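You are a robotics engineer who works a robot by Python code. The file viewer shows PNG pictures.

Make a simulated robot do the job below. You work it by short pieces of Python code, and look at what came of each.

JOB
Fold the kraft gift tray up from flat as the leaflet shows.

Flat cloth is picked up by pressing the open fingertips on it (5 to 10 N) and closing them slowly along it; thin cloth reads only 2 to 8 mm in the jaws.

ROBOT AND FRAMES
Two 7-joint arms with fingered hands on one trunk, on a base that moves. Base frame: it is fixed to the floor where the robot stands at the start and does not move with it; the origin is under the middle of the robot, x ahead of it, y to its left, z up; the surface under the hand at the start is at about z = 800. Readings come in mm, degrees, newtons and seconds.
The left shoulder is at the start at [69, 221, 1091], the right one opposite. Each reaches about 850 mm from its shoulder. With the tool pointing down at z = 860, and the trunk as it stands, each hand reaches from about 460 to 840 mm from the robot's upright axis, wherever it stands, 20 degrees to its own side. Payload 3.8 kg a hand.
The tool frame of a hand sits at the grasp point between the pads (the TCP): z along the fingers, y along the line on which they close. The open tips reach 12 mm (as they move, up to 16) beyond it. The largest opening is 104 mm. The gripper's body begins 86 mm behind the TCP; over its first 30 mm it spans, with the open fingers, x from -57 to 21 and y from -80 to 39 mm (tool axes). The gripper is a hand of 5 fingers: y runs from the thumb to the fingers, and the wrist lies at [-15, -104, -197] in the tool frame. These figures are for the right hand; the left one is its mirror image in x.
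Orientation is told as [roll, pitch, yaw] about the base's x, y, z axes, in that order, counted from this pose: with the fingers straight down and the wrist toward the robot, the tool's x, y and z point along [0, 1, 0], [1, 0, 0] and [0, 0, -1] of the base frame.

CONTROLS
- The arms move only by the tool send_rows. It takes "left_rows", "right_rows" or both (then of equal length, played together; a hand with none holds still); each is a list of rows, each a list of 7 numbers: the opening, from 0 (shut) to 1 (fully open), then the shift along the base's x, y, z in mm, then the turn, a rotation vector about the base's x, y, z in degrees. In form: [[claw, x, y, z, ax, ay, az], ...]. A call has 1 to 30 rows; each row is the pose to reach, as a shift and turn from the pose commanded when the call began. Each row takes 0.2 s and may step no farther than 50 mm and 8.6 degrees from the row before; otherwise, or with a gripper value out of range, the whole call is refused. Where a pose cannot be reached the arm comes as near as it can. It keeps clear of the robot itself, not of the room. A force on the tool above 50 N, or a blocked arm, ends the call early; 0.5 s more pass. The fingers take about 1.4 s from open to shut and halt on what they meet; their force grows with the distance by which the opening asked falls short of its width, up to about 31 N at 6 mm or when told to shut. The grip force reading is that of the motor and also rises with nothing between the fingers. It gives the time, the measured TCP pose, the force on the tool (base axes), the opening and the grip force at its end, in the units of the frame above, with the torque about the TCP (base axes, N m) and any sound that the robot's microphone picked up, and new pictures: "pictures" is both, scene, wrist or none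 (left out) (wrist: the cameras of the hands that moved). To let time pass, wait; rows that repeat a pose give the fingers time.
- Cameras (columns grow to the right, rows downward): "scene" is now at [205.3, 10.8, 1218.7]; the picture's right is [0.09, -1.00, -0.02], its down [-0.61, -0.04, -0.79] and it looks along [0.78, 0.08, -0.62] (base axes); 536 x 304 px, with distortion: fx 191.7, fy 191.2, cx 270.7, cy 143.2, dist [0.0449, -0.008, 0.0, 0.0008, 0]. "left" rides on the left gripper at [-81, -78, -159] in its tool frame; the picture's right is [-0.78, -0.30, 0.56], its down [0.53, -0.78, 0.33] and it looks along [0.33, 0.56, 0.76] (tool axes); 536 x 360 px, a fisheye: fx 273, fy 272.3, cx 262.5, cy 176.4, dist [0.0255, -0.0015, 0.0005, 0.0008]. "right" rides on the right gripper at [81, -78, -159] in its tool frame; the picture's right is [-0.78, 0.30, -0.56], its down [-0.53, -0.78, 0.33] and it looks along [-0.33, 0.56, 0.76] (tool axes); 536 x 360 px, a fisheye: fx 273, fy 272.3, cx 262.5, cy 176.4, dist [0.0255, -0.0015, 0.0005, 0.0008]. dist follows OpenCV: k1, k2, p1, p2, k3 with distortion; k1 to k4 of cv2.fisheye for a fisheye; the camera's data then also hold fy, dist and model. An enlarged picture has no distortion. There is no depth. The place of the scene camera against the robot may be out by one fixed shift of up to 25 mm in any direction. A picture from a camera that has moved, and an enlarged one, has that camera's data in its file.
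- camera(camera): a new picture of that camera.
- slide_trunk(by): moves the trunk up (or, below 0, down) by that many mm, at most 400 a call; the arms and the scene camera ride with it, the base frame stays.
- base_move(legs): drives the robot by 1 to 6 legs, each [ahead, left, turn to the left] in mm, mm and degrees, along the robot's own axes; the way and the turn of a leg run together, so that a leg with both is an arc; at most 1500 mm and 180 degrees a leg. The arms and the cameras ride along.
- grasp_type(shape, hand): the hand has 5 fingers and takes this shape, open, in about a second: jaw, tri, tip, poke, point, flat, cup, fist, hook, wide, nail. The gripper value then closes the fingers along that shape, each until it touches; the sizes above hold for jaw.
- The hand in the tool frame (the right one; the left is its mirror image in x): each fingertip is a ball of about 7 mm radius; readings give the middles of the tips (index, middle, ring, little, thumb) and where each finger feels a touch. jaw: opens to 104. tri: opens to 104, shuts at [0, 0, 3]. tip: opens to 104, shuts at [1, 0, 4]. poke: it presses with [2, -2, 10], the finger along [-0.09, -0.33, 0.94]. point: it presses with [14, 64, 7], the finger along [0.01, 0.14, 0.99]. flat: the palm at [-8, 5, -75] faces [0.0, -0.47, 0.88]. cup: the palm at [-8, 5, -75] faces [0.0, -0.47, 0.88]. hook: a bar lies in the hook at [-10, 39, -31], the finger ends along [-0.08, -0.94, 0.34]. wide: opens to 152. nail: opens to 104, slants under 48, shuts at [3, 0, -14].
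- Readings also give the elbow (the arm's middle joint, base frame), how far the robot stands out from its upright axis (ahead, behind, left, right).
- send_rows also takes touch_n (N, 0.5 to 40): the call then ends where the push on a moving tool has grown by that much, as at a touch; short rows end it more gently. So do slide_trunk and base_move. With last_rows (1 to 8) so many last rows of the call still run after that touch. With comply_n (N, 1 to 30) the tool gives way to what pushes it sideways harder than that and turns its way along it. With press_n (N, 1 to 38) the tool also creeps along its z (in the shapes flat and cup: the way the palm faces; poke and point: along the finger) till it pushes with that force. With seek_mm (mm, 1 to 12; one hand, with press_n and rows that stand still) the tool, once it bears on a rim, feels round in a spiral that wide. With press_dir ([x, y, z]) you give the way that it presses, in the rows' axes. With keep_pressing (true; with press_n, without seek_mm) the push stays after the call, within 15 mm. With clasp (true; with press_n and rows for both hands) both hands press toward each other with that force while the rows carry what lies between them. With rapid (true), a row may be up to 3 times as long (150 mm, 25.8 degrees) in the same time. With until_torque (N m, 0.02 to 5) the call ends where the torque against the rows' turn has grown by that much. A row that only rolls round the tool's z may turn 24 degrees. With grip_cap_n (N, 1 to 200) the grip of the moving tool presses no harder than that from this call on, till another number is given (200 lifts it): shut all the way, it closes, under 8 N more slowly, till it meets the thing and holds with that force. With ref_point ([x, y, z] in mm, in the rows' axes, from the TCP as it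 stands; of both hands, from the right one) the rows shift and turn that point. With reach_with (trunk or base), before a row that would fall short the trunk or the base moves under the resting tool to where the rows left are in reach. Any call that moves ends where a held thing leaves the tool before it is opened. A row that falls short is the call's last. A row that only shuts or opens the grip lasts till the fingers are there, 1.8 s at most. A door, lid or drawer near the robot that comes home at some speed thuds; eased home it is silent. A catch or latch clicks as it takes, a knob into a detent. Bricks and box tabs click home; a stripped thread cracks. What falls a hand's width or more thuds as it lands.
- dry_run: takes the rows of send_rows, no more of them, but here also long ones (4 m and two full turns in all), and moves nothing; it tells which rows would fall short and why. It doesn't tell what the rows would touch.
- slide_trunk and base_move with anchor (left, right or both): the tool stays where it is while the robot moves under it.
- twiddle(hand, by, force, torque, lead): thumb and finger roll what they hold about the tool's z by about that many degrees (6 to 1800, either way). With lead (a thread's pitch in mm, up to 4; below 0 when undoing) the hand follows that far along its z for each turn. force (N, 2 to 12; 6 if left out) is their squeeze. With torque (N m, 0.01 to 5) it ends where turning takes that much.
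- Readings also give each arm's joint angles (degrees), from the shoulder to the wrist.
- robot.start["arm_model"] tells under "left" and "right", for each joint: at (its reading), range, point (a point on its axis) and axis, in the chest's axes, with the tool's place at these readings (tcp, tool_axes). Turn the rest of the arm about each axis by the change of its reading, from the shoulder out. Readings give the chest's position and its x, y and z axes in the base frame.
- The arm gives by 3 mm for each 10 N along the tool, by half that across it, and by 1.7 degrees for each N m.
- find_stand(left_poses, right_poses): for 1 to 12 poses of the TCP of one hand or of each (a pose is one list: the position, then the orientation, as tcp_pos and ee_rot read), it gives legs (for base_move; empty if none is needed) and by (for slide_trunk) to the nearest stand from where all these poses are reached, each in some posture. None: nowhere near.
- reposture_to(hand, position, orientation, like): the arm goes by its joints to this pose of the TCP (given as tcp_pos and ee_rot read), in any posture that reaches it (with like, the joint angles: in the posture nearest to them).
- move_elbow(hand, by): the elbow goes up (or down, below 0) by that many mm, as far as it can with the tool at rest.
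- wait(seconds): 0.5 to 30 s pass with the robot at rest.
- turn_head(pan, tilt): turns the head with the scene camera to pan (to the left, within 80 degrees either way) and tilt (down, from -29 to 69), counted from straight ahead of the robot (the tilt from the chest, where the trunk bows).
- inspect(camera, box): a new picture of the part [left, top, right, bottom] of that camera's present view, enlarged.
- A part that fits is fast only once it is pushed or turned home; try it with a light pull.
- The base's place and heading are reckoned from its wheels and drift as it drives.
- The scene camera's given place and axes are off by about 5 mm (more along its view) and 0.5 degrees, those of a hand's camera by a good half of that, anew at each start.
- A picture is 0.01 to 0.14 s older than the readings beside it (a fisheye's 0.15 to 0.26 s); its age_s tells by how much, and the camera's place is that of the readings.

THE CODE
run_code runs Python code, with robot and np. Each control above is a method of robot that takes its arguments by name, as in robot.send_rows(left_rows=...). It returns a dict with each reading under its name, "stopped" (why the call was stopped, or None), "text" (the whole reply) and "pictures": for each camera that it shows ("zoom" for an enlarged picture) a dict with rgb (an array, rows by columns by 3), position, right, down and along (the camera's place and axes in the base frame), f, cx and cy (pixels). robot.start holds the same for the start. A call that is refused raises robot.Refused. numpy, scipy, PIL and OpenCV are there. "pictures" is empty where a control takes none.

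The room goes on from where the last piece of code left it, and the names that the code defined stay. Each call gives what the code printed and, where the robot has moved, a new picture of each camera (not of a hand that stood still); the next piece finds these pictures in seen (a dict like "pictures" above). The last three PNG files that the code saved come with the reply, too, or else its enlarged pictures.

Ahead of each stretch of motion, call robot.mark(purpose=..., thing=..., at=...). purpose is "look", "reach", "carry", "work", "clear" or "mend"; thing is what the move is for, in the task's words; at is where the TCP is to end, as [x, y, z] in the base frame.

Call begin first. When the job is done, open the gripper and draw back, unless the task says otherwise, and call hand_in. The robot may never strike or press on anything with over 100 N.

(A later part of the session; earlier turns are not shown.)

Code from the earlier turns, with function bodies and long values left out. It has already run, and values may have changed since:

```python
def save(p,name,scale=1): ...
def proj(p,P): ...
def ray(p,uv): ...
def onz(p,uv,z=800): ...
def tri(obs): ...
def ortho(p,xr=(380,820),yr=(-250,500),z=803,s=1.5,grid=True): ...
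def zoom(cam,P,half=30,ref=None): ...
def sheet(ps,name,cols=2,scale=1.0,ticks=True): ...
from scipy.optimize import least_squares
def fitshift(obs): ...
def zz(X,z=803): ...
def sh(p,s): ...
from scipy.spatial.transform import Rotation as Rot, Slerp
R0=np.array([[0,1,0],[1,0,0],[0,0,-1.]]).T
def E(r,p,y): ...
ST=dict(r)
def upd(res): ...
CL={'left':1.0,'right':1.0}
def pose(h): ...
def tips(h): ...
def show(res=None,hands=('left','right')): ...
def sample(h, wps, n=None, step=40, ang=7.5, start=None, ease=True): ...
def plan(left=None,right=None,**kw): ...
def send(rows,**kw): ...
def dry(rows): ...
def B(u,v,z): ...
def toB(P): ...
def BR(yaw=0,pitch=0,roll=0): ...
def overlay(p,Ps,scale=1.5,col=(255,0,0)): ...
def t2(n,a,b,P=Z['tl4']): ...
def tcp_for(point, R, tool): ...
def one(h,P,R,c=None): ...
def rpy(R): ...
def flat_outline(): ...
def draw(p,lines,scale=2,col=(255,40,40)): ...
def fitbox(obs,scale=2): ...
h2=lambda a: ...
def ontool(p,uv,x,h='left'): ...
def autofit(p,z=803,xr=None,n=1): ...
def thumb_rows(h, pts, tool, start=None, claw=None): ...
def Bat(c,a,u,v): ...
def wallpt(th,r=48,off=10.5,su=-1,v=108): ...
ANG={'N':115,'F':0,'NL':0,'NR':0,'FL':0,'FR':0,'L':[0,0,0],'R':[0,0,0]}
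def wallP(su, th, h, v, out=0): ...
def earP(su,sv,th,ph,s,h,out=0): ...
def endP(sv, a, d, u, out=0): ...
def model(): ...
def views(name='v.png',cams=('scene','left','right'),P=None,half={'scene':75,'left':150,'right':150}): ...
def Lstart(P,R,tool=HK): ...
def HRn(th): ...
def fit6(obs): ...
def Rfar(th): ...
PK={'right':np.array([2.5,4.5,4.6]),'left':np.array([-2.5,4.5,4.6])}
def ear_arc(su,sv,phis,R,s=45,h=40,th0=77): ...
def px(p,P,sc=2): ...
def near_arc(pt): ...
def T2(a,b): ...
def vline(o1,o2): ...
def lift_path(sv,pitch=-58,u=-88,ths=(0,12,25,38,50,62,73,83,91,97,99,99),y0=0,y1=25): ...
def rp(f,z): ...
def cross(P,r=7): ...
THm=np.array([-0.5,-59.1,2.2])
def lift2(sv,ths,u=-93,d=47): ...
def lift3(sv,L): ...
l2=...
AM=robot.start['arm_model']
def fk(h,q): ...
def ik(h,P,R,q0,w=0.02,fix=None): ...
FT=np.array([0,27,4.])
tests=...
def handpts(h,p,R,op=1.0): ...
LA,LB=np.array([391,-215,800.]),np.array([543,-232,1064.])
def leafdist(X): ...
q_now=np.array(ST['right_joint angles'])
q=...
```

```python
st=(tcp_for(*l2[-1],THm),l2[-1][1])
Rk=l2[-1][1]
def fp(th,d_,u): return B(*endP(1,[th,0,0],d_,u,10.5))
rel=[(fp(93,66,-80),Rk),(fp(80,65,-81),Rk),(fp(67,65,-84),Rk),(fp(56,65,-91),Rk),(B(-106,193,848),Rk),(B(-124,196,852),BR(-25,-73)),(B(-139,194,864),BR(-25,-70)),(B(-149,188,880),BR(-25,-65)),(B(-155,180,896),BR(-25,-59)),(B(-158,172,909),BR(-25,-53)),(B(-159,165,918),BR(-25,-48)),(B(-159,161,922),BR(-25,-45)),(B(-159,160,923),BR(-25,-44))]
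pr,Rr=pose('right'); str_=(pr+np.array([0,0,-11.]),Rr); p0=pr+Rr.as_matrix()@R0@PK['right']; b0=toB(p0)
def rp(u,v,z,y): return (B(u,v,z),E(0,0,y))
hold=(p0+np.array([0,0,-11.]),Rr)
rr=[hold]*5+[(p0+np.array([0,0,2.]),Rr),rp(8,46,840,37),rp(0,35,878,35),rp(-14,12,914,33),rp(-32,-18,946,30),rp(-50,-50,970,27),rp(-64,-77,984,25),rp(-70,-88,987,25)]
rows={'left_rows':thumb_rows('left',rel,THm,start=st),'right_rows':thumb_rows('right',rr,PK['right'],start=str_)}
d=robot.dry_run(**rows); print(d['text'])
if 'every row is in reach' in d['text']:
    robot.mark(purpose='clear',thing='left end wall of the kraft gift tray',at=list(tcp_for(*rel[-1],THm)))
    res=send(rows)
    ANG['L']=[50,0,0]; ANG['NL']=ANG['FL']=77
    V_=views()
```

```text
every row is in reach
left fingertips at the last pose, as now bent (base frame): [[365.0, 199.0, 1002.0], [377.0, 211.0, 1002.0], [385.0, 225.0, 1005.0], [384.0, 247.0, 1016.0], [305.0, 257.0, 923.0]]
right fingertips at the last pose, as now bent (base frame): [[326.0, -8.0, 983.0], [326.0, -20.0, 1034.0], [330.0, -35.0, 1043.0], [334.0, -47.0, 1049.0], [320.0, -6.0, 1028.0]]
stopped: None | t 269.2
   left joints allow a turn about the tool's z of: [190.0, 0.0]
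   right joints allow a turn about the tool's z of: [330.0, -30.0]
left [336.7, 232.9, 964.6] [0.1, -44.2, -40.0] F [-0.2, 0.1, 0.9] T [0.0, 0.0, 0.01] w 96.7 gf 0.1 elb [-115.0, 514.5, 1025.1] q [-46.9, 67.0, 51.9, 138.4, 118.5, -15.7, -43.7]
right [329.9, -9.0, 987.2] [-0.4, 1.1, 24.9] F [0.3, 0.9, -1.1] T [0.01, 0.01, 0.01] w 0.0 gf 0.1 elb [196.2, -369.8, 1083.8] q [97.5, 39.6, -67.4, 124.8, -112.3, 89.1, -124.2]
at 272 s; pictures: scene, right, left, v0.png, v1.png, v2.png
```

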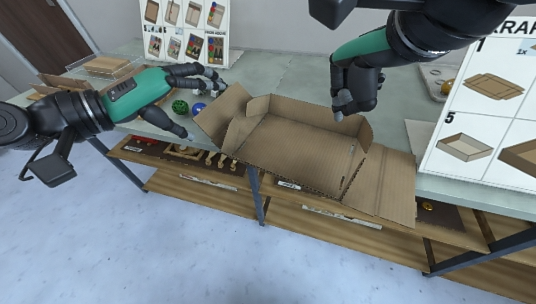

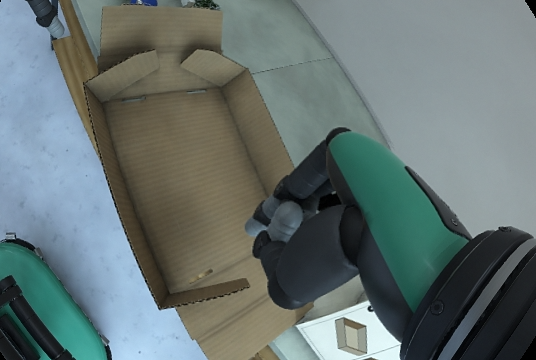

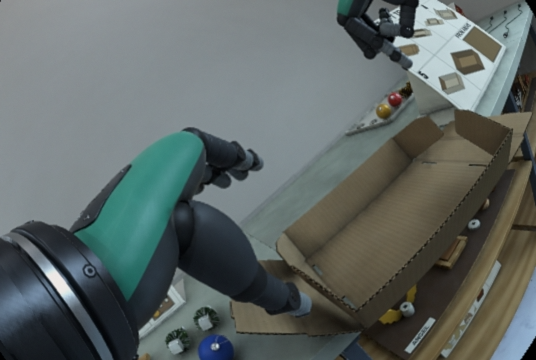

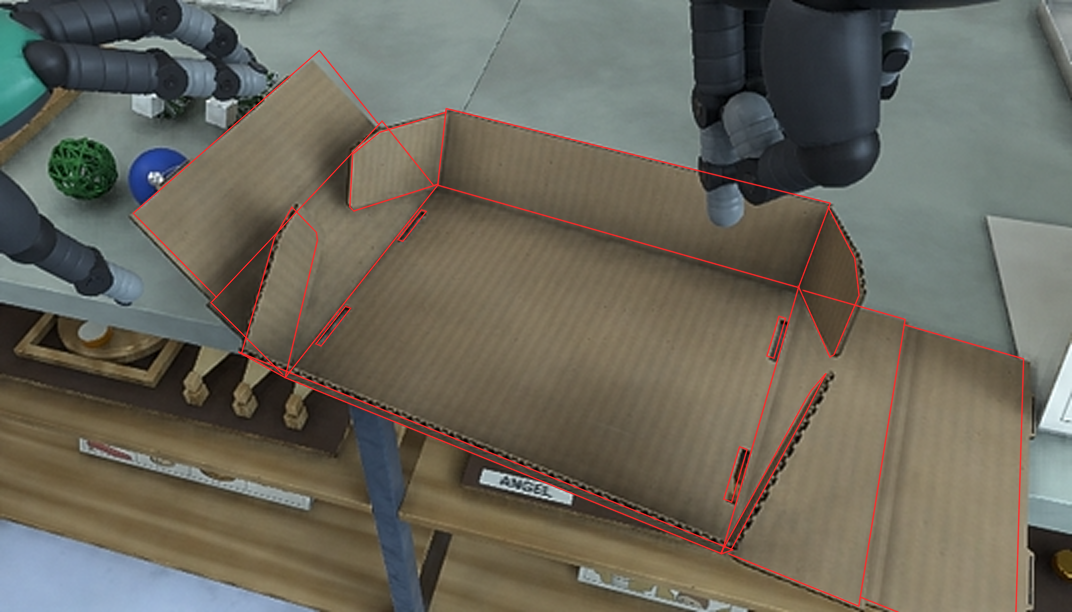

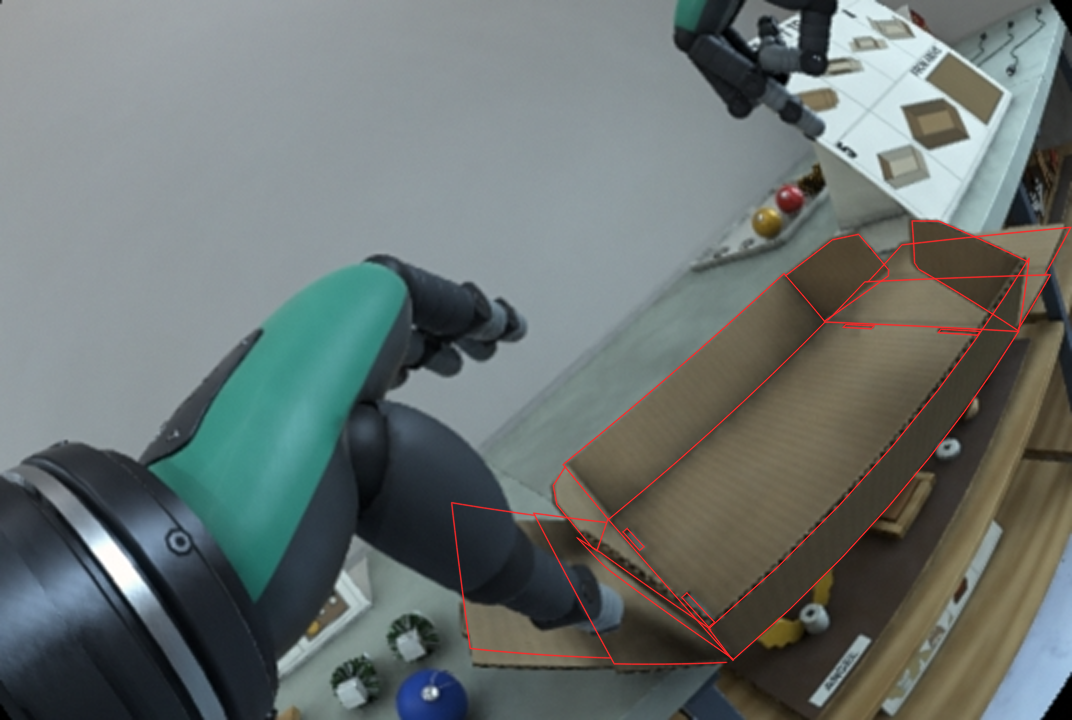

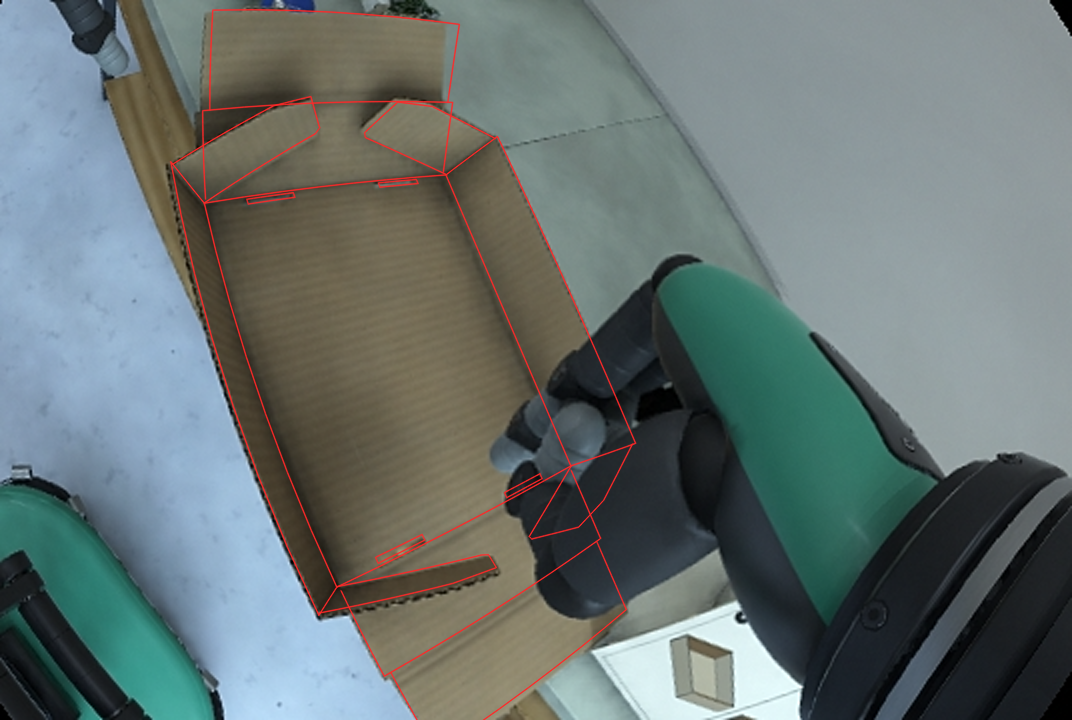

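```python
ANG['L']=[46,0,0]
qs=np.array(ST['right_joint angles'])
for T,R,j3 in ((B(-105,-330,930),BR(90,-60),-55),(B(-95,-335,900),BR(90,-65),-55),(B(-105,-330,930),BR(90,-60),-35)):
    qe,e2=ik('right',T,R,np.array([25,60,-50,105,0,60,60.]),fix=j3)
    print('end',T.round(0),R.as_euler('xyz',degrees=True).round(1),qe.round(0),round(e2,1))
    for t in np.linspace(0,1,11):
        p,Q,J=fk('right',qs+(qe-qs)*t); H=handpts('right',p,Q,0); Hb=toB(H); i=H[:,2].argmin()
        print('   ',toB(p).round(0),'leaf',leafdist(H).min().round(0),'lowest',Hb[i].round(0),'minx',H[:,0].min().round(0),'elbow',J[3].round(0))
```

```text
end [ 229. -230.  930.] [  0. -60.  75.] [ 26. 109. -55. 118.  27.  73.  40.] 0.0
    [-65. -90. 988.] leaf 225.0 lowest [-64. -81. 984.] minx 227.0 elbow [ 193. -371. 1081.]
    [ -96. -117.  944.] leaf 189.0 lowest [ -81. -140.  935.] minx 264.0 elbow [ 168. -399. 1056.]
    [-128. -140.  921.] leaf 172.0 lowest [-126. -166.  907.] minx 250.0 elbow [ 139. -424. 1038.]
    [-151. -160.  911.] leaf 178.0 lowest [-164. -185.  902.] minx 210.0 elbow [ 106. -447. 1028.]
    [-165. -180.  910.] leaf 132.0 lowest [-108. -241.  890.] minx 179.0 elbow [  72. -465. 1026.]
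    [-168. -200.  912.] leaf 105.0 lowest [-144. -277.  885.] minx 163.0 elbow [  39. -480. 1033.]
    [-164. -222.  914.] leaf 121.0 lowest [ -33. -361.  878.] minx 151.0 elbow [   8. -490. 1048.]
    [-155. -247.  917.] leaf 164.0 lowest [ -83. -418.  858.] minx 152.0 elbow [ -17. -497. 1070.]
    [-143. -273.  919.] leaf 189.0 lowest [-134. -461.  866.] minx 154.0 elbow [ -37. -499. 1098.]
    [-126. -301.  924.] leaf 180.0 lowest [-171. -489.  898.] minx 124.0 elbow [ -48. -496. 1129.]
    [-105. -330.  930.] leaf 177.0 lowest [ -60. -463.  920.] minx 105.0 elbow [ -51. -490. 1163.]
end [ 237. -237.  900.] [  0. -65.  75.] [ 24. 100. -55. 111.  25.  77.  39.] 0.0
    [-65. -90. 988.] leaf 225.0 lowest [-64. -81. 984.] minx 227.0 elbow [ 193. -371. 1081.]
    [ -96. -114.  943.] leaf 190.0 lowest [ -81. -137.  933.] minx 266.0 elbow [ 171. -396. 1055.]
    [-127. -135.  917.] leaf 171.0 lowest [-125. -160.  904.] minx 253.0 elbow [ 145. -418. 1034.]
    [-150. -153.  906.] leaf 177.0 lowest [-162. -178.  896.] minx 214.0 elbow [ 115. -438. 1021.]
    [-162. -171.  902.] leaf 126.0 lowest [-104. -231.  880.] minx 185.0 elbow [  84. -456. 1015.]
    [-164. -190.  902.] leaf 88.0 lowest [-139. -267.  872.] minx 173.0 elbow [  53. -471. 1017.]
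    [-159. -213.  901.] leaf 100.0 lowest [ -24. -346.  855.] minx 162.0 elbow [  25. -482. 1026.]
    [-149. -239.  899.] leaf 144.0 lowest [ -73. -404.  830.] minx 163.0 elbow [  -0. -491. 1042.]
    [-135. -268.  898.] leaf 163.0 lowest [-123. -451.  832.] minx 164.0 elbow [ -20. -496. 1064.]
    [-117. -300.  898.] leaf 152.0 lowest [-160. -486.  858.] minx 135.0 elbow [ -33. -499. 1090.]
    [ -95. -335.  900.] leaf 152.0 lowest [ -50. -466.  879.] minx 113.0 elbow [ -39. -497. 1118.]
end [ 229. -230.  930.] [  0. -60.  75.] [ -7. 124. -35. 118.  44.  84.  25.] 0.1
    [-65. -90. 988.] leaf 225.0 lowest [-64. -81. 984.] minx 227.0 elbow [ 193. -371. 1081.]
    [-100. -130.  935.] leaf 179.0 lowest [ -86. -153.  924.] minx 265.0 elbow [ 161. -405. 1046.]
    [-139. -165.  907.] leaf 164.0 lowest [-138. -190.  894.] minx 233.0 elbow [ 121. -435. 1024.]
    [-169. -195.  899.] leaf 171.0 lowest [ -92. -231.  891.] minx 183.0 elbow [  78. -460. 1016.]
    [-187. -222.  903.] leaf 119.0 lowest [-134. -282.  872.] minx 148.0 elbow [  36. -479. 1024.]
    [-193. -247.  911.] leaf 115.0 lowest [-174. -323.  876.] minx 130.0 elbow [   0. -492. 1046.]
    [-188. -271.  920.] leaf 145.0 lowest [ -66. -407.  853.] minx 121.0 elbow [ -24. -498. 1079.]
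    [-175. -292.  928.] leaf 199.0 lowest [-116. -460.  847.] minx 120.0 elbow [ -35. -497. 1118.]
    [-156. -311.  933.] leaf 207.0 lowest [-159. -494.  867.] minx 131.0 elbow [ -30. -490. 1158.]
    [-133. -324.  934.] leaf 193.0 lowest [-184. -509.  903.] minx 106.0 elbow [ -11. -476. 1195.]
    [-105. -330.  930.] leaf 177.0 lowest [ -60. -463.  920.] minx 105.0 elbow [  22. -456. 1224.]
at 272 s; pictures: none, as the robot has not moved
```

```python
T,R=B(-100,-330,920),BR(90,-62)
def ik2(h,P,R,q0,j,val):
    rg=np.array(AM[h]['range'])
    def f(q):
        p,Q,_=fk(h,q); return np.r_[p-P,4*np.degrees((Q*R.inv()).as_rotvec()),q[j]-val]
    r=least_squares(f,q0,bounds=(rg[:,0],rg[:,1])); return r.x,np.linalg.norm(r.fun[:6])
qe,e2=ik2('right',T,R,np.array([25,70,-45,110,0,60,60.]),1,75); print(qe.round(0),e2)
ok=True
for t in np.linspace(0,1,11):
    p,Q,J=fk('right',qs+(qe-qs)*t); H=handpts('right',p,Q,0); Hb=toB(H); i=H[:,2].argmin()
    print('   ',toB(p).round(0),'leaf',leafdist(H).min().round(0),'lowest',Hb[i].round(0),'elbow',J[3].round(0))
    ok&=leafdist(H).min()>80 and (Hb[Hb[:,1]>-190][:,2]>895).all() and Hb[:,2].min()>825
print(ok)
if ok:
    robot.mark(purpose='reach',thing='right end wall of the kraft gift tray',at=list(T))
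    res=upd(robot.reposture_to(hand='right',position=list(T),orientation=list(R.as_euler('xyz',degrees=True)),like=list(qe))); show(res)
    res=upd(robot.grasp_type(shape='jaw',hand='right')); CL['right']=1.0; show(res)
    V_=views(P=B(0,-100,830))
```

```text
[ 67. 100. -90. 114.  17.  71.  49.] 6.912550304691918
    [-65. -90. 988.] leaf 225.0 lowest [-64. -81. 984.] elbow [ 193. -371. 1081.]
    [ -90. -114.  947.] leaf 192.0 lowest [ -75. -137.  939.] elbow [ 173. -395. 1070.]
    [-115. -135.  922.] leaf 171.0 lowest [-113. -161.  910.] elbow [ 151. -418. 1061.]
    [-135. -152.  909.] leaf 173.0 lowest [-140. -161.  900.] elbow [ 127. -438. 1054.]
    [-146. -169.  904.] leaf 140.0 lowest [-144. -165.  895.] elbow [ 100. -455. 1051.]
    [-149. -186.  902.] leaf 96.0 lowest [-120. -266.  887.] elbow [  72. -470. 1051.]
    [-146. -206.  901.] leaf 104.0 lowest [-150. -204.  892.] elbow [  43. -482. 1055.]
    [-139. -229.  901.] leaf 138.0 lowest [ -53. -401.  867.] elbow [  14. -491. 1062.]
    [-128. -257.  904.] leaf 167.0 lowest [-105. -447.  866.] elbow [ -15. -496. 1072.]
    [-114. -289.  909.] leaf 158.0 lowest [-149. -480.  886.] elbow [ -42. -499. 1086.]
    [ -96. -328.  917.] leaf 161.0 lowest [ -49. -460.  901.] elbow [ -69. -498. 1102.]
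False
at 272 s; pictures: none, as the robot has not moved
```

```python
def ik3(h,P,R,q0,ez):
    rg=np.array(AM[h]['range'])
    def f(q):
        p,Q,J=fk(h,q); return np.r_[p-P,4*np.degrees((Q*R.inv()).as_rotvec()),0.3*(J[3][2]-ez)]
    r=least_squares(f,q0,bounds=(rg[:,0],rg[:,1])); return r.x,np.linalg.norm(r.fun[:6])
for ez in (1000,1050,1100):
    qe,e2=ik3('right',T,R,np.array([15,70,-35,114,-10,55,60.]),ez); print(qe.round(0),round(e2,1))
    for t in np.linspace(0,1,11):
        p,Q,J=fk('right',qs+(qe-qs)*t); H=handpts('right',p,Q,0); Hb=toB(H); i=H[:,2].argmin()
        print('   ',toB(p).round(0),'leaf',leafdist(H).min().round(0),'lowest',Hb[i].round(0),'elbow',J[3].round(0))
```

```text
[ 139.  117. -146.  115.   -9.   69.   73.] 0.0
    [-65. -90. 988.] leaf 225.0 lowest [-64. -81. 984.] elbow [ 193. -371. 1081.]
    [ -65. -126.  957.] leaf 180.0 lowest [ -57. -134.  950.] elbow [ 169. -401. 1095.]
    [ -64. -161.  936.] leaf 149.0 lowest [ -63. -188.  926.] elbow [ 141. -428. 1105.]
    [ -62. -194.  922.] leaf 125.0 lowest [ -67. -203.  913.] elbow [ 109. -452. 1111.]
    [ -59. -226.  913.] leaf 127.0 lowest [ -53. -225.  904.] elbow [  74. -471. 1111.]
    [ -58. -257.  905.] leaf 115.0 lowest [ -55. -258.  896.] elbow [  37. -486. 1106.]
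    [ -61. -285.  899.] leaf 131.0 lowest [ -62. -286.  889.] elbow [  -1. -495. 1094.]
    [ -70. -306.  895.] leaf 147.0 lowest [ -75. -305.  886.] elbow [ -37. -499. 1078.]
    [ -82. -320.  896.] leaf 159.0 lowest [ -90. -316.  890.] elbow [ -72. -496. 1056.]
    [ -94. -326.  904.] leaf 170.0 lowest [ -90. -329.  898.] elbow [-102. -488. 1030.]
    [-100. -330.  920.] leaf 167.0 lowest [-110. -462.  905.] elbow [-128. -474. 1000.]
[ 119.  108. -133.  115.    3.   68.   62.] 0.0
    [-65. -90. 988.] leaf 225.0 lowest [-64. -81. 984.] elbow [ 193. -371. 1081.]
    [ -77. -121.  952.] leaf 186.0 lowest [ -68. -128.  944.] elbow [ 172. -398. 1088.]
    [ -88. -149.  927.] leaf 159.0 lowest [ -85. -176.  917.] elbow [ 148. -422. 1093.]
    [ -95. -174.  912.] leaf 144.0 lowest [-100. -183.  903.] elbow [ 121. -444. 1096.]
    [ -99. -198.  903.] leaf 130.0 lowest [ -95. -196.  894.] elbow [  92. -463. 1097.]
    [-100. -221.  897.] leaf 104.0 lowest [ -98. -221.  887.] elbow [  60. -478. 1096.]
    [-100. -245.  894.] leaf 115.0 lowest [-102. -245.  884.] elbow [  27. -489. 1092.]
    [-102. -267.  894.] leaf 152.0 lowest [-108. -266.  886.] elbow [  -8. -496. 1085.]
    [-104. -288.  898.] leaf 173.0 lowest [-112. -285.  893.] elbow [ -42. -499. 1076.]
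    [-104. -308.  907.] leaf 166.0 lowest [-100. -310.  901.] elbow [ -77. -497. 1064.]
    [-100. -330.  920.] leaf 167.0 lowest [-110. -462.  905.] elbow [-110. -490. 1050.]
[ 76. 102. -98. 115.  15.  70.  51.] 0.0
    [-65. -90. 988.] leaf 225.0 lowest [-64. -81. 984.] elbow [ 193. -371. 1081.]
    [ -89. -115.  948.] leaf 191.0 lowest [ -73. -138.  939.] elbow [ 173. -396. 1073.]
    [-112. -137.  923.] leaf 170.0 lowest [-110. -163.  911.] elbow [ 151. -419. 1067.]
    [-131. -156.  909.] leaf 170.0 lowest [-136. -164.  900.] elbow [ 126. -439. 1062.]
    [-142. -173.  903.] leaf 141.0 lowest [-139. -169.  894.] elbow [  99. -457. 1060.]
    [-145. -190.  901.] leaf 100.0 lowest [-117. -271.  889.] elbow [  70. -472. 1061.]
    [-143. -210.  900.] leaf 108.0 lowest [-146. -209.  891.] elbow [  40. -484. 1063.]
    [-137. -234.  901.] leaf 143.0 lowest [ -52. -407.  876.] elbow [   9. -492. 1069.]
    [-128. -261.  904.] leaf 172.0 lowest [-107. -452.  873.] elbow [ -22. -497. 1077.]
    [-116. -292.  911.] leaf 164.0 lowest [-154. -482.  893.] elbow [ -52. -499. 1087.]
    [-100. -330.  920.] leaf 167.0 lowest [-110. -462.  905.] elbow [ -82. -497. 1100.]
at 272 s; pictures: none, as the robot has not moved
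```

```python
def report(qe):
    worst=1e9; low=1e9; lowall=1e9
    for t in np.linspace(0,1,41):
        p,Q,J=fk('right',qs+(qe-qs)*t); H=handpts('right',p,Q,0); Hb=toB(H)
        worst=min(worst,leafdist(H).min()); m=(Hb[:,1]>-185)&(Hb[:,0]>-165)
        if m.any(): low=min(low,Hb[m][:,2].min())
        m=(Hb[:,1]>-300)&(Hb[:,0]>-140)
        if m.any(): lowall=min(lowall,Hb[m][:,2].min())
    return round(worst),round(low),round(lowall)
for T,R in ((B(-100,-330,920),BR(90,-62)),(B(-70,-320,930),BR(90,-62)),(B(-60,-310,930),BR(90,-72)),(B(-65,-320,900),BR(90,-72))):
  for ez in (900,950,1000,1050):
    qe,e2=ik3('right',T,R,np.array([0,55,-10,110,-10,65,65.]),ez); print(toB(T).round(0),qe.round(0),round(e2,1),fk('right',qe)[2][3].round(0),report(qe))
```

```text
[-100. -330.  920.] [-20.  42.  30. 115. -33.  77.  95.] 0.0 [-136. -413.  900.] (99, 938, 910)
[-100. -330.  920.] [-29.  53.  30. 115. -21.  72.  84.] 0.0 [-138. -449.  950.] (93, 930, 906)
[-100. -330.  920.] [-41.  63.  34. 115.  -9.  69.  73.] 0.0 [-128. -474. 1000.] (89, 924, 902)
[-100. -330.  920.] [-61.  72.  47. 115.   3.  68.  62.] 0.0 [-110. -490. 1050.] (89, 922, 889)
[ -70. -320.  930.] [-12.  46.  25. 112. -32.  74.  96.] 0.0 [-105. -423.  900.] (94, 945, 920)
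[ -70. -320.  930.] [-20.  57.  24. 112. -20.  69.  86.] 0.0 [-107. -458.  950.] (88, 932, 915)
[ -70. -320.  930.] [-31.  68.  27. 112.  -7.  67.  75.] 0.0 [ -98. -481. 1000.] (84, 930, 911)
[ -70. -320.  930.] [-53.  77.  41. 112.   5.  67.  63.] 0.0 [ -81. -495. 1050.] (84, 929, 896)
[ -60. -310.  930.] [ -9.  47.  16. 107. -21.  74.  86.] 0.0 [ -94. -426.  900.] (82, 938, 915)
[ -60. -310.  930.] [-15.  60.  13. 107.  -8.  71.  74.] 0.0 [ -88. -461.  950.] (77, 927, 909)
[ -60. -310.  930.] [-21.  72.  10. 107.   6.  70.  63.] 0.0 [ -73. -484. 1000.] (76, 924, 905)
[ -60. -310.  930.] [-32.  83.  13. 107.  18.  73.  52.] 0.0 [ -48. -496. 1050.] (78, 921, 892)
[ -65. -320.  900.] [-11.  47.  15. 103. -21.  77.  82.] 0.0 [ -99. -425.  900.] (69, 918, 892)
[ -65. -320.  900.] [-15.  60.   9. 103.  -7.  74.  70.] 0.0 [ -89. -461.  950.] (66, 911, 889)
[ -65. -320.  900.] [-19.  72.   3. 103.   6.  74.  58.] 0.0 [ -69. -485. 1000.] (66, 907, 885)
[ -65. -320.  900.] [-16.  85.  -8. 103.  20.  77.  47.] 0.0 [ -38. -496. 1050.] (70, 904, 877)
at 272 s; pictures: none, as the robot has not moved
```

```python
T,R=B(-100,-330,915),BR(90,-63)
qe,e2=ik3('right',T,R,np.array([0,55,-10,110,-10,65,65.]),950); print(qe.round(0),report(qe))
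robot.mark(purpose='reach',thing='right end wall of the kraft gift tray',at=list(T))
res=upd(robot.reposture_to(hand='right',position=[float(x) for x in T],orientation=[float(x) for x in R.as_euler('xyz',degrees=True)],like=[float(x) for x in qe])); show(res)
res=upd(robot.grasp_type(shape='jaw',hand='right')); CL['right']=1.0; show(res)
V_=views(P=B(0,-100,830))
```

```text
[-29.  54.  29. 115. -20.  72.  82.] (90, 927, 901)
stopped: None | t 277.0
left [335.2, 232.7, 964.0] [-0.2, -44.1, -39.8] F [0.1, 0.5, -0.1] T [0.01, -0.03, -0.01] w 96.7 gf 0.1 elb [-119.1, 516.2, 1029.8] q [-46.9, 67.2, 51.0, 138.1, 118.7, -15.5, -44.1]
right [233.0, -230.9, 914.7] [0.6, -63.0, 74.3] F [-0.2, 0.5, 0.1] T [0.0, -0.03, 0.03] w 0.0 gf 0.0 elb [-132.2, -459.1, 973.7] q [-33.2, 57.7, 29.1, 114.3, -15.2, 70.5, 77.8]
stopped: None | t 278.3
left [335.2, 232.8, 964.0] [-0.2, -44.1, -39.8] F [-0.1, 0.1, -0.4] T [0.01, 0.01, -0.01] w 96.7 gf 0.1 elb [-119.1, 516.2, 1029.8] q [-46.9, 67.2, 51.0, 138.1, 118.7, -15.5, -44.1]
right [233.1, -230.6, 914.8] [0.1, -62.9, 74.8] F [-0.3, 0.4, 0.4] T [0.02, 0.06, 0.03] w 95.0 gf 0.1 elb [-132.2, -459.1, 973.7] q [-33.1, 57.7, 29.1, 114.4, -15.2, 70.5, 77.7]
at 281 s; pictures: scene, right, v0.png, v1.png, v2.png
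```

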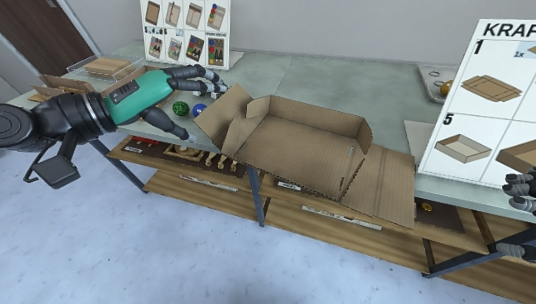

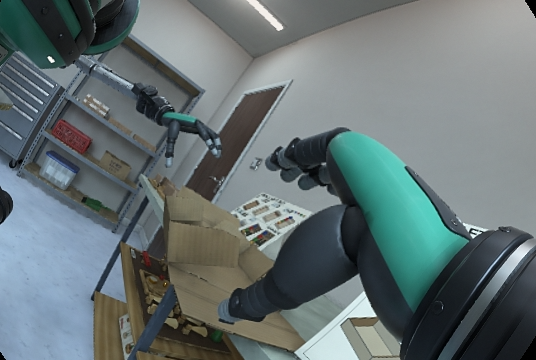

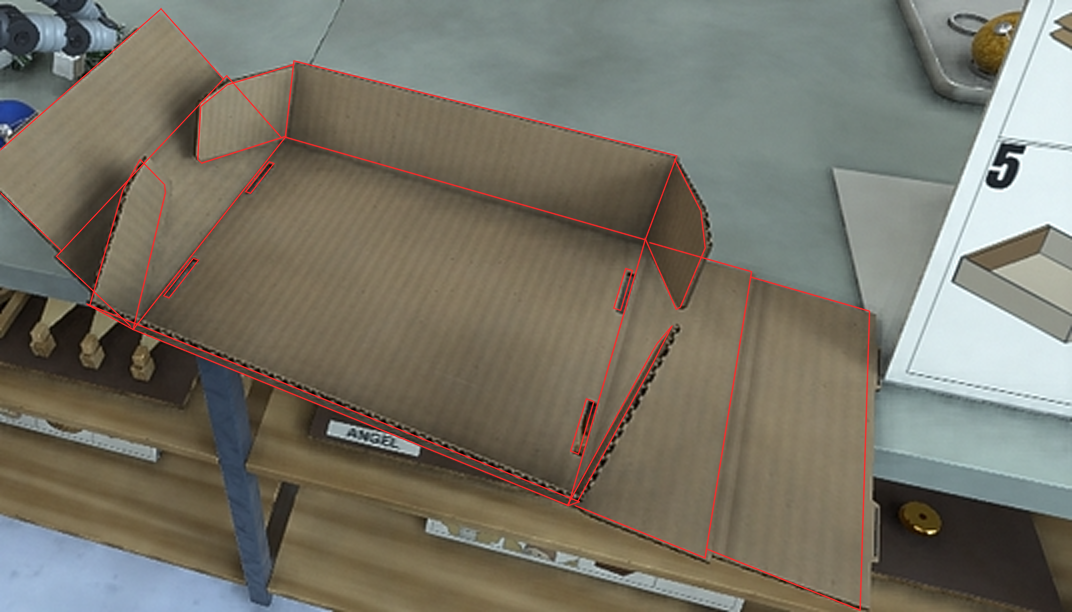

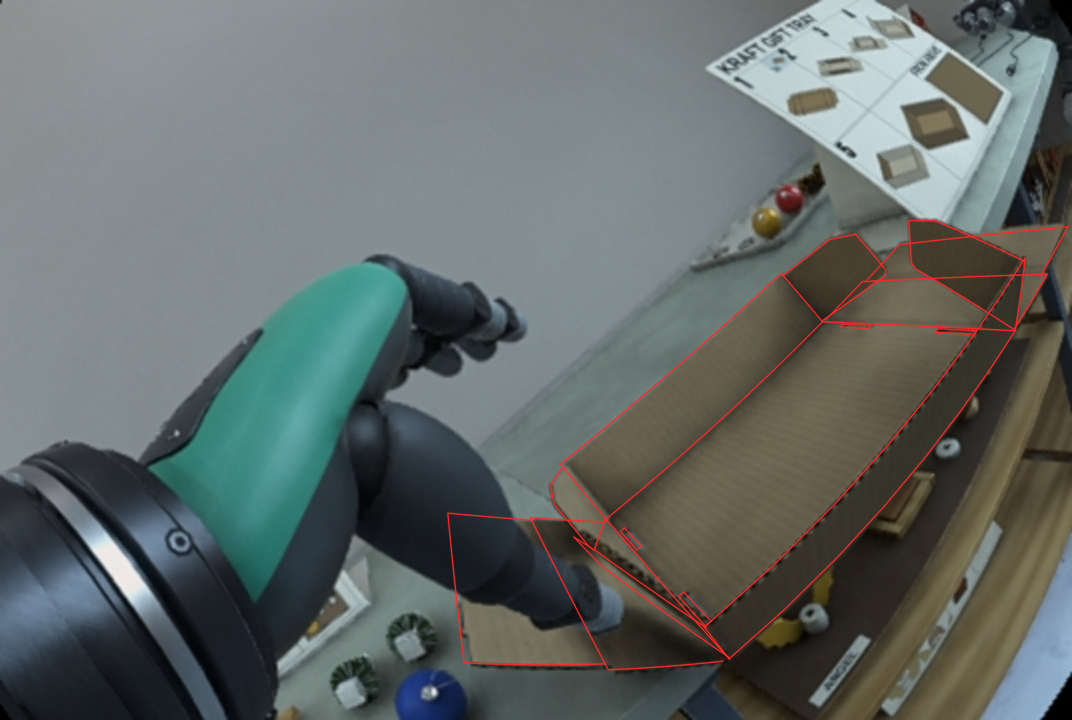

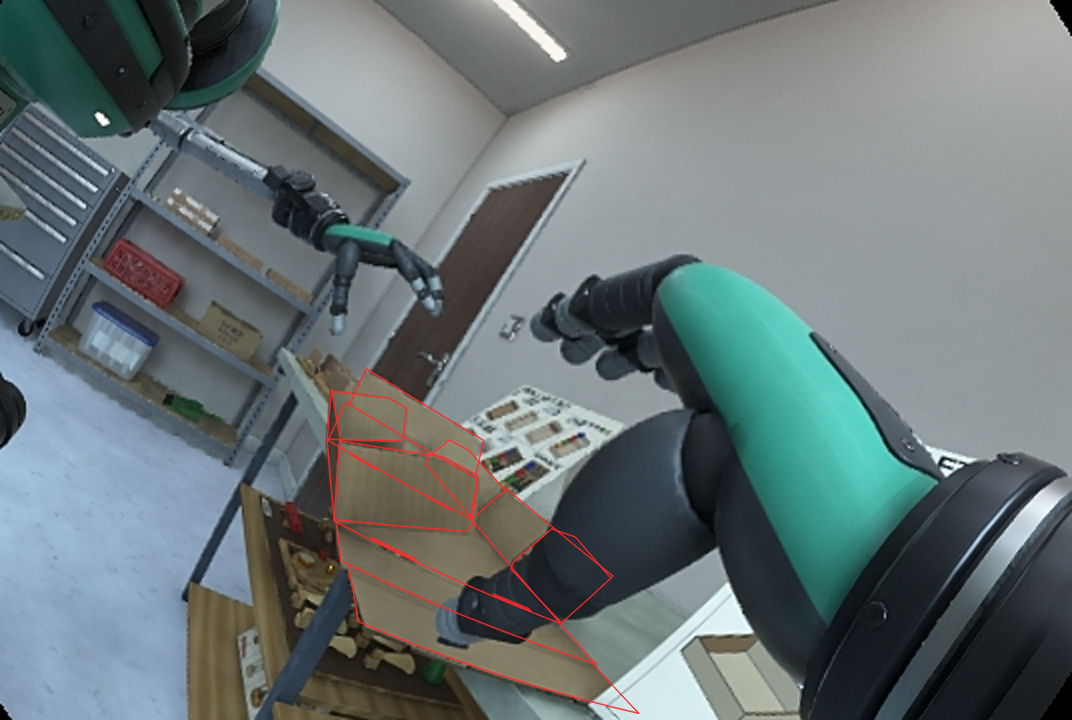

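```python
p=V_['scene']; D=ray(p,(np.array([232,462])+.5)/2-.5); t=np.linalg.norm(np.array([465,226])-p['position'][:2])/np.linalg.norm(D[:2]); print('shelf at leg',(p['position']+t*D).round(0))
zs_=(p['position']+t*D)[2]
print([onz(p,(np.array(a)+.5)/2-.5,zs_).round(0) for a in ((250,467),(500,548),(700,606))])
print('flap tip',[toB(onz(p,(np.array(a)+.5)/2-.5,803)).round(1) for a in ((875,315),(874,480),(868,605),(880,530))],'edge',[toB(onz(p,(np.array(a)+.5)/2-.5,800)).round(1) for a in ((880,445),(1068,487))])
OP=0.41; FT=np.array([0,7+52*OP,4.])
def tw(P,R,tool,c): return (tcp_for(P,R,tool),R,c)
rw=[tw(B(-78,-304,900),BR(87,-68),FT,0.6),tw(B(-62,-300,825),BR(85,-73),FT,OP),tw(B(-58,-294,786),BR(84,-75),FT,OP),tw(B(-56,-278,777),BR(84,-75),FT,OP),tw(B(-55,-257,777),BR(84,-75),FT,OP)]
lw=[(B(-65,95,958),BR(-25,-27),0.55),(B(-5,42,925),BR(-25,-8),0.1),(B(26,14,865),BR(-25,0),0),(B(30,10,819),BR(-25,0),0)]
rows=plan(left=lw,right=rw,step=32)
d=dry(rows)
```

```text
shelf at leg [465. 227. 420.]
[array([462., 206., 420.]), array([422., -59., 420.]), array([ 400., -242.,  420.])]
flap tip [array([  95.9, -272.3,  803. ]), array([ -23.5, -273.7,  803. ]), array([ -93.9, -272.4,  803. ]), array([ -51.8, -276.8,  803. ])] edge [array([   2.5, -277.5,  800. ]), array([  15.9, -362.1,  800. ])]
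rows [11, 11] every row is in reach
left fingertips at the last pose, as now bent (base frame): [[487.0, 21.0, 816.0], [500.0, 33.0, 815.0], [510.0, 45.0, 819.0], [518.0, 59.0, 837.0], [402.0, 101.0, 818.0]]
right fingertips at the last pose, as now bent (base frame): [[293.0, -164.0, 806.0], [310.0, -169.0, 807.0], [324.0, -179.0, 808.0], [331.0, -202.0, 811.0], [288.0, -196.0, 693.0]]
at 283 s; pictures: scene
```

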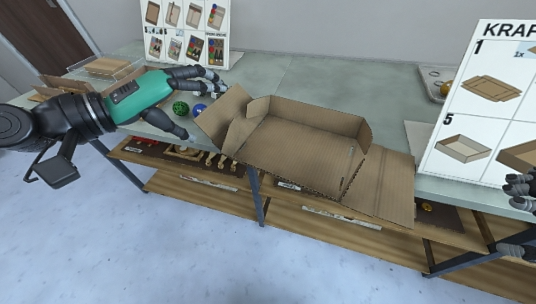

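```python
rw=[tw(B(-78,-305,900),BR(87,-68),FT,0.6),tw(B(-63,-302,830),BR(85,-73),FT,OP),tw(B(-58,-297,790),BR(84,-75),FT,OP),tw(B(-56,-286,777),BR(84,-75),FT,OP)]
rows=plan(left=lw,right=rw,step=28)
print(len(rows['left_rows']))
robot.mark(purpose='reach',thing='floor and right end wall of the kraft gift tray',at=list(B(30,10,819)))
res=send(rows)
print(ST['left_fingertips'],ST['right_fingertips']); print(toB(tips('left')).round(0),toB(tips('right')).round(0))
robot.mark(purpose='work',thing='hold the floor of the kraft gift tray',at=list(B(30,10,814)))
res=send({'left_rows':[[0,0,0,0,0,0,0]]*4},press_n=20,keep_pressing=True)
print(ST['left_fingertips'])
V_=views(P=B(0,-100,830))
```

```text
12
stopped: None | t 287.1
   left joints allow a turn about the tool's z of: [0.0, -20.0]
   right joints allow a turn about the tool's z of: [140.0, -240.0]
left [447.5, 62.1, 818.0] [0.0, 0.1, -40.3] F [-0.9, 0.3, 0.0] T [-0.02, 0.03, -0.03] w 0.2 gf 30.8 elb [198.9, 379.6, 1156.8] q [-59.1, 146.3, 54.4, 100.3, 79.8, -30.0, 34.8]
right [284.6, -210.7, 750.3] [-0.5, -75.0, 69.4] F [-0.1, -0.5, 0.4] T [0.01, -0.02, -0.03] w 42.1 gf 0.1 elb [-64.3, -397.1, 869.9] q [1.2, 42.4, -10.9, 78.1, -17.3, 82.9, 57.0]
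[[-6.5, 4.2, 4.2], [10.9, 2.6, 2.2], [27.0, 4.2, 0.3], [42.8, 5.0, -12.4], [1.1, -0.1, 1.0]] [[6.6, 27.9, 3.9], [-10.7, 27.9, 3.7], [-26.9, 28.2, -0.1], [-42.6, 31.0, -12.1], [-0.2, -29.0, 3.2]]
[[ 31.   1. 814.]
 [ 37.  17. 816.]
 [ 46.  31. 818.]
 [ 53.  45. 830.]
 [ 31.  10. 817.]] [[ -62. -286.  776.]
 [ -44. -288.  776.]
 [ -29. -293.  778.]
 [ -14. -305.  783.]
 [ -56. -302.  721.]]
stopped: None | t 288.4
   left joints allow a turn about the tool's z of: [0.0, -20.0]
left [449.4, 59.5, 814.0] [0.1, -0.8, -40.3] F [-0.5, 1.4, 19.1] T [-0.12, -0.05, 0.01] w 0.2 gf 31.2 elb [200.0, 376.7, 1150.6] q [-59.9, 146.5, 54.2, 99.8, 78.2, -28.8, 35.9]
right [282.7, -210.9, 751.1] [-0.8, -75.1, 69.8] F [0.7, 0.0, -0.3] T [-0.01, -0.02, -0.01] w 42.1 gf 0.1 elb [-61.8, -396.1, 867.5] q [1.2, 42.4, -11.0, 78.0, -17.3, 82.9, 57.0]
[[-6.5, 4.2, 4.2], [7.9, 0.8, 2.9], [27.0, 4.2, 0.3], [42.8, 5.0, -12.4], [-1.2, 2.1, -0.8]]
at 288 s; pictures: scene, right, left, v0.png, v1.png, v2.png
```

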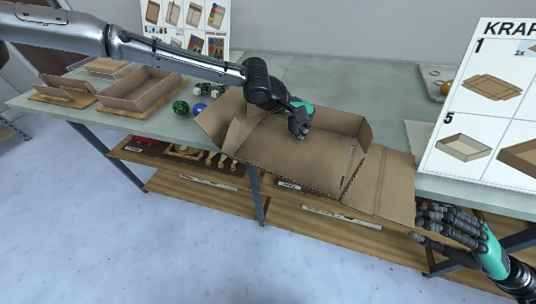

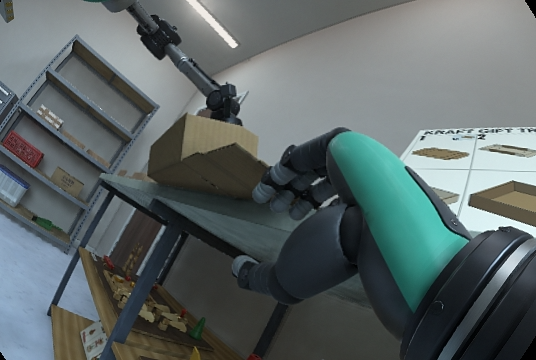

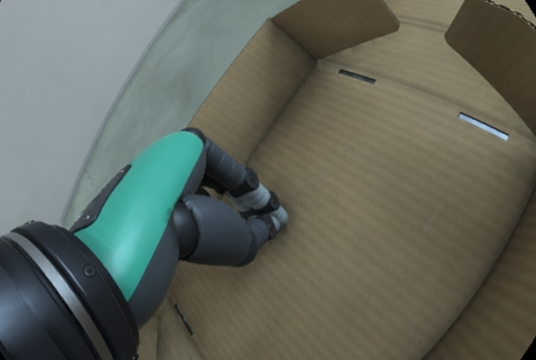

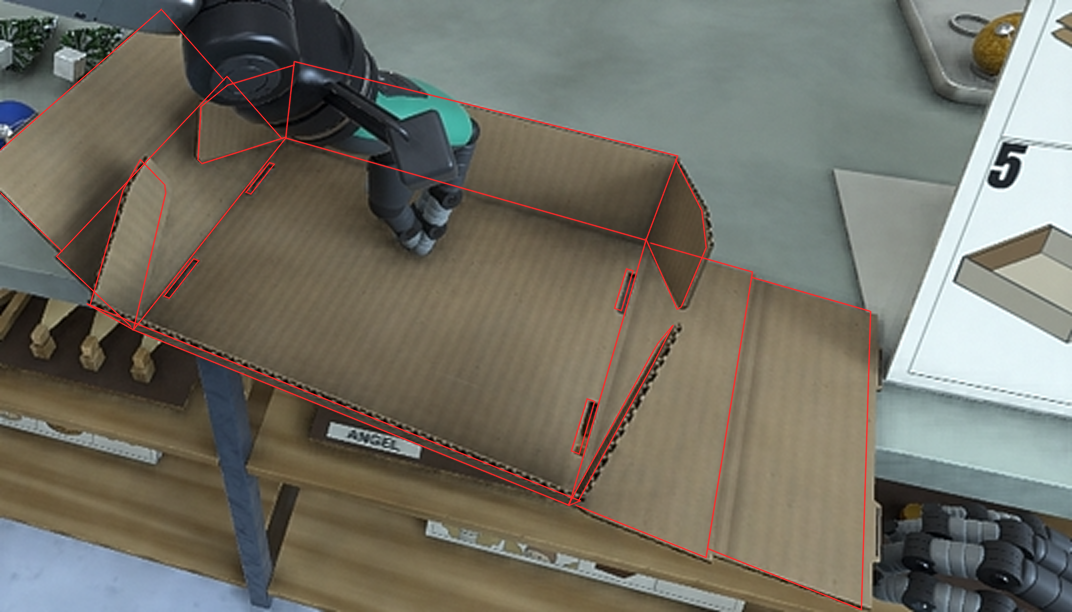

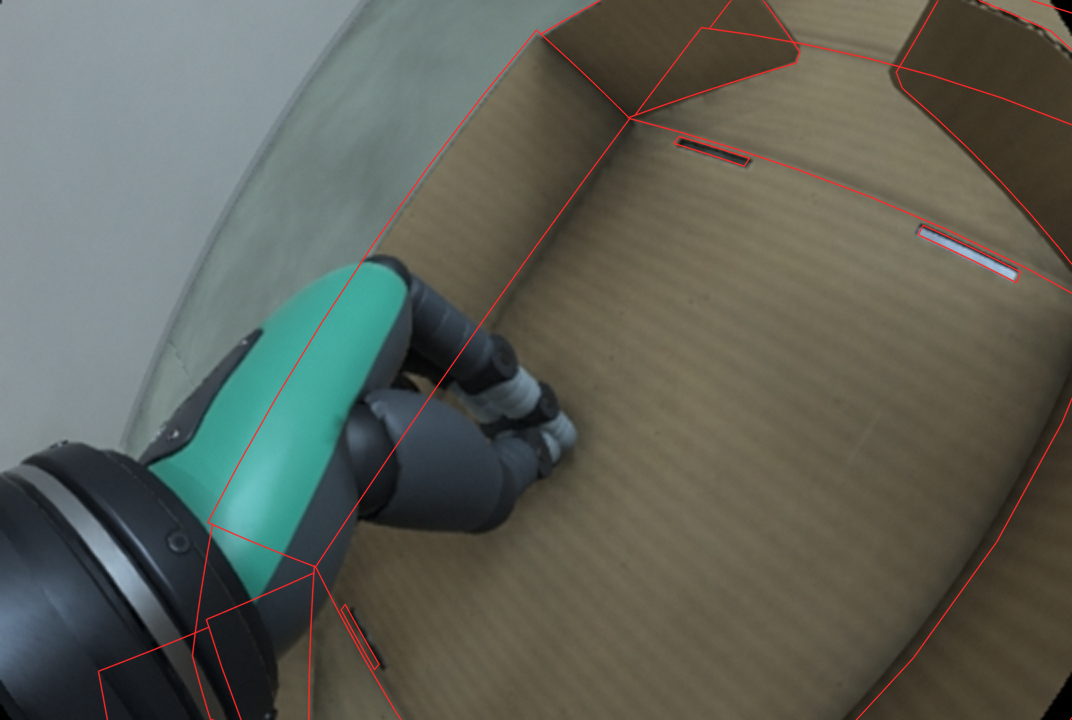

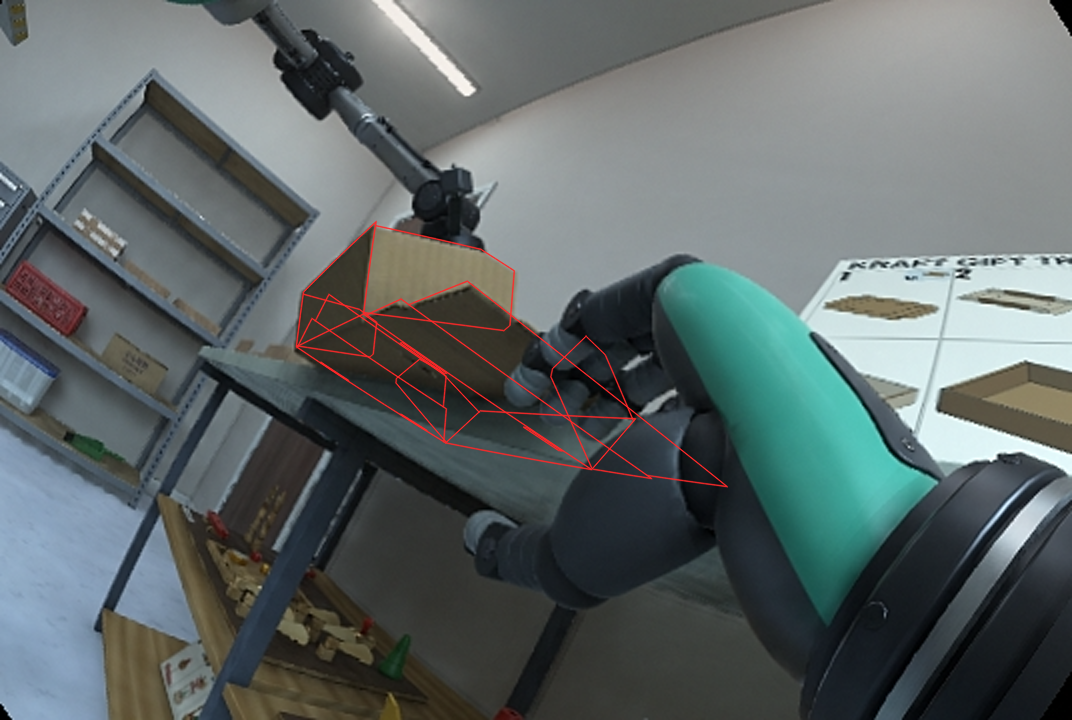

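```python
FT=np.array([0,28,3.8])
def pol(sv,al,r,u): a=np.radians(al); return B(u,sv*(139+r*np.cos(a)),803+r*np.sin(a))
L=[(B(-56,-272,777),BR(84,-75)),(B(-56,-259,779),BR(84,-75))]
for al,r,u,y,p in ((-6,117,-56,84,-75),(2,116,-56,84,-75),(11,115,-55,84,-75),(21,114,-53,83,-76),(31,113,-49,82,-77),(41,112,-44,81,-79),(51,111,-38,80,-81),(60,110,-34,80,-83),(68,110,-32,80,-85),(75,110,-32,80,-86),(81,110,-32,80,-87),(85,110,-32,80,-87)):
    L.append((pol(-1,al,r,u),BR(y,p)))
TT=np.array([0,-29,3.2])
for P,R in L:
    T=tcp_for(P,R,FT); print(toB(P).round(0),toB(tcp_for(T,R,-TT)).round(0),leafdist(handpts('right',T,R,OP)).min().round(0))
rows={'right_rows':thumb_rows('right',L,FT,claw=OP)}
d=robot.dry_run(**rows); print(d['text'])
if 'every row is in reach' in d['text']:
    robot.mark(purpose='work',thing='right end wall of the kraft gift tray',at=list(tcp_for(*L[-1],FT)))
    res=send(rows); print(ST['right_fingertips'],toB(tips('right')).round(0))
    ANG['R']=[88,0,0]; ANG['NR']=ANG['FR']=88; LR=L
    V_=views(P=B(0,-100,830))
```

```text
[ -56. -272.  777.] [ -58. -287.  722.] 69.0
[ -56. -259.  779.] [ -58. -274.  724.] 66.0
[ -56. -255.  791.] [ -58. -271.  736.] 64.0
[ -56. -255.  807.] [ -58. -270.  752.] 65.0
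[ -55. -252.  825.] [ -57. -267.  770.] 70.0
[ -53. -245.  844.] [ -55. -260.  789.] 77.0
[ -49. -236.  861.] [ -51. -249.  806.] 83.0
[ -44. -224.  876.] [ -46. -235.  821.] 81.0
[ -38. -209.  889.] [ -40. -218.  833.] 75.0
[ -34. -194.  898.] [ -35. -201.  842.] 68.0
[ -32. -180.  905.] [ -33. -186.  848.] 63.0
[ -32. -167.  909.] [ -33. -172.  852.] 61.0
[ -32. -156.  912.] [ -33. -160.  855.] 58.0
[ -32. -149.  913.] [ -33. -152.  856.] 58.0
every row is in reach
right fingertips at the last pose, as now bent (base frame): [[343.0, -71.0, 912.0], [358.0, -78.0, 912.0], [371.0, -88.0, 913.0], [380.0, -106.0, 916.0], [346.0, -77.0, 855.0]]
stopped: None | t 291.7
   right_touch: [[10.4, 31.6, 11.6], -, -, -, [4.2, -33.1, 12.2]]
   right joints allow a turn about the tool's z of: [220.0, -360.0]
left [449.7, 59.4, 813.9] [0.1, -0.9, -40.3] F [0.2, 1.3, 19.8] T [-0.16, -0.04, -0.01] w 0.2 gf 31.3 elb [200.1, 377.5, 1153.1] q [-60.2, 146.7, 54.1, 99.5, 78.0, -28.5, 36.0]
right [344.1, -78.0, 885.0] [3.3, -86.9, 61.7] F [0.0, -1.6, -0.4] T [0.04, -0.01, 0.0] w 44.2 gf 0.0 elb [-39.3, -355.6, 836.2] q [7.5, 31.9, -15.0, 99.6, -16.3, 58.2, 59.7]
[[6.2, 30.1, 3.9], [-11.4, 29.2, 4.3], [-26.9, 28.2, -0.1], [-42.6, 31.0, -12.1], [-0.2, -29.0, 3.2]] [[ -38. -147.  915.]
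 [ -21. -150.  914.]
 [  -6. -157.  913.]
 [   7. -171.  916.]
 [ -33. -152.  856.]]
at 292 s; pictures: scene, right, v0.png, v1.png, v2.png
```

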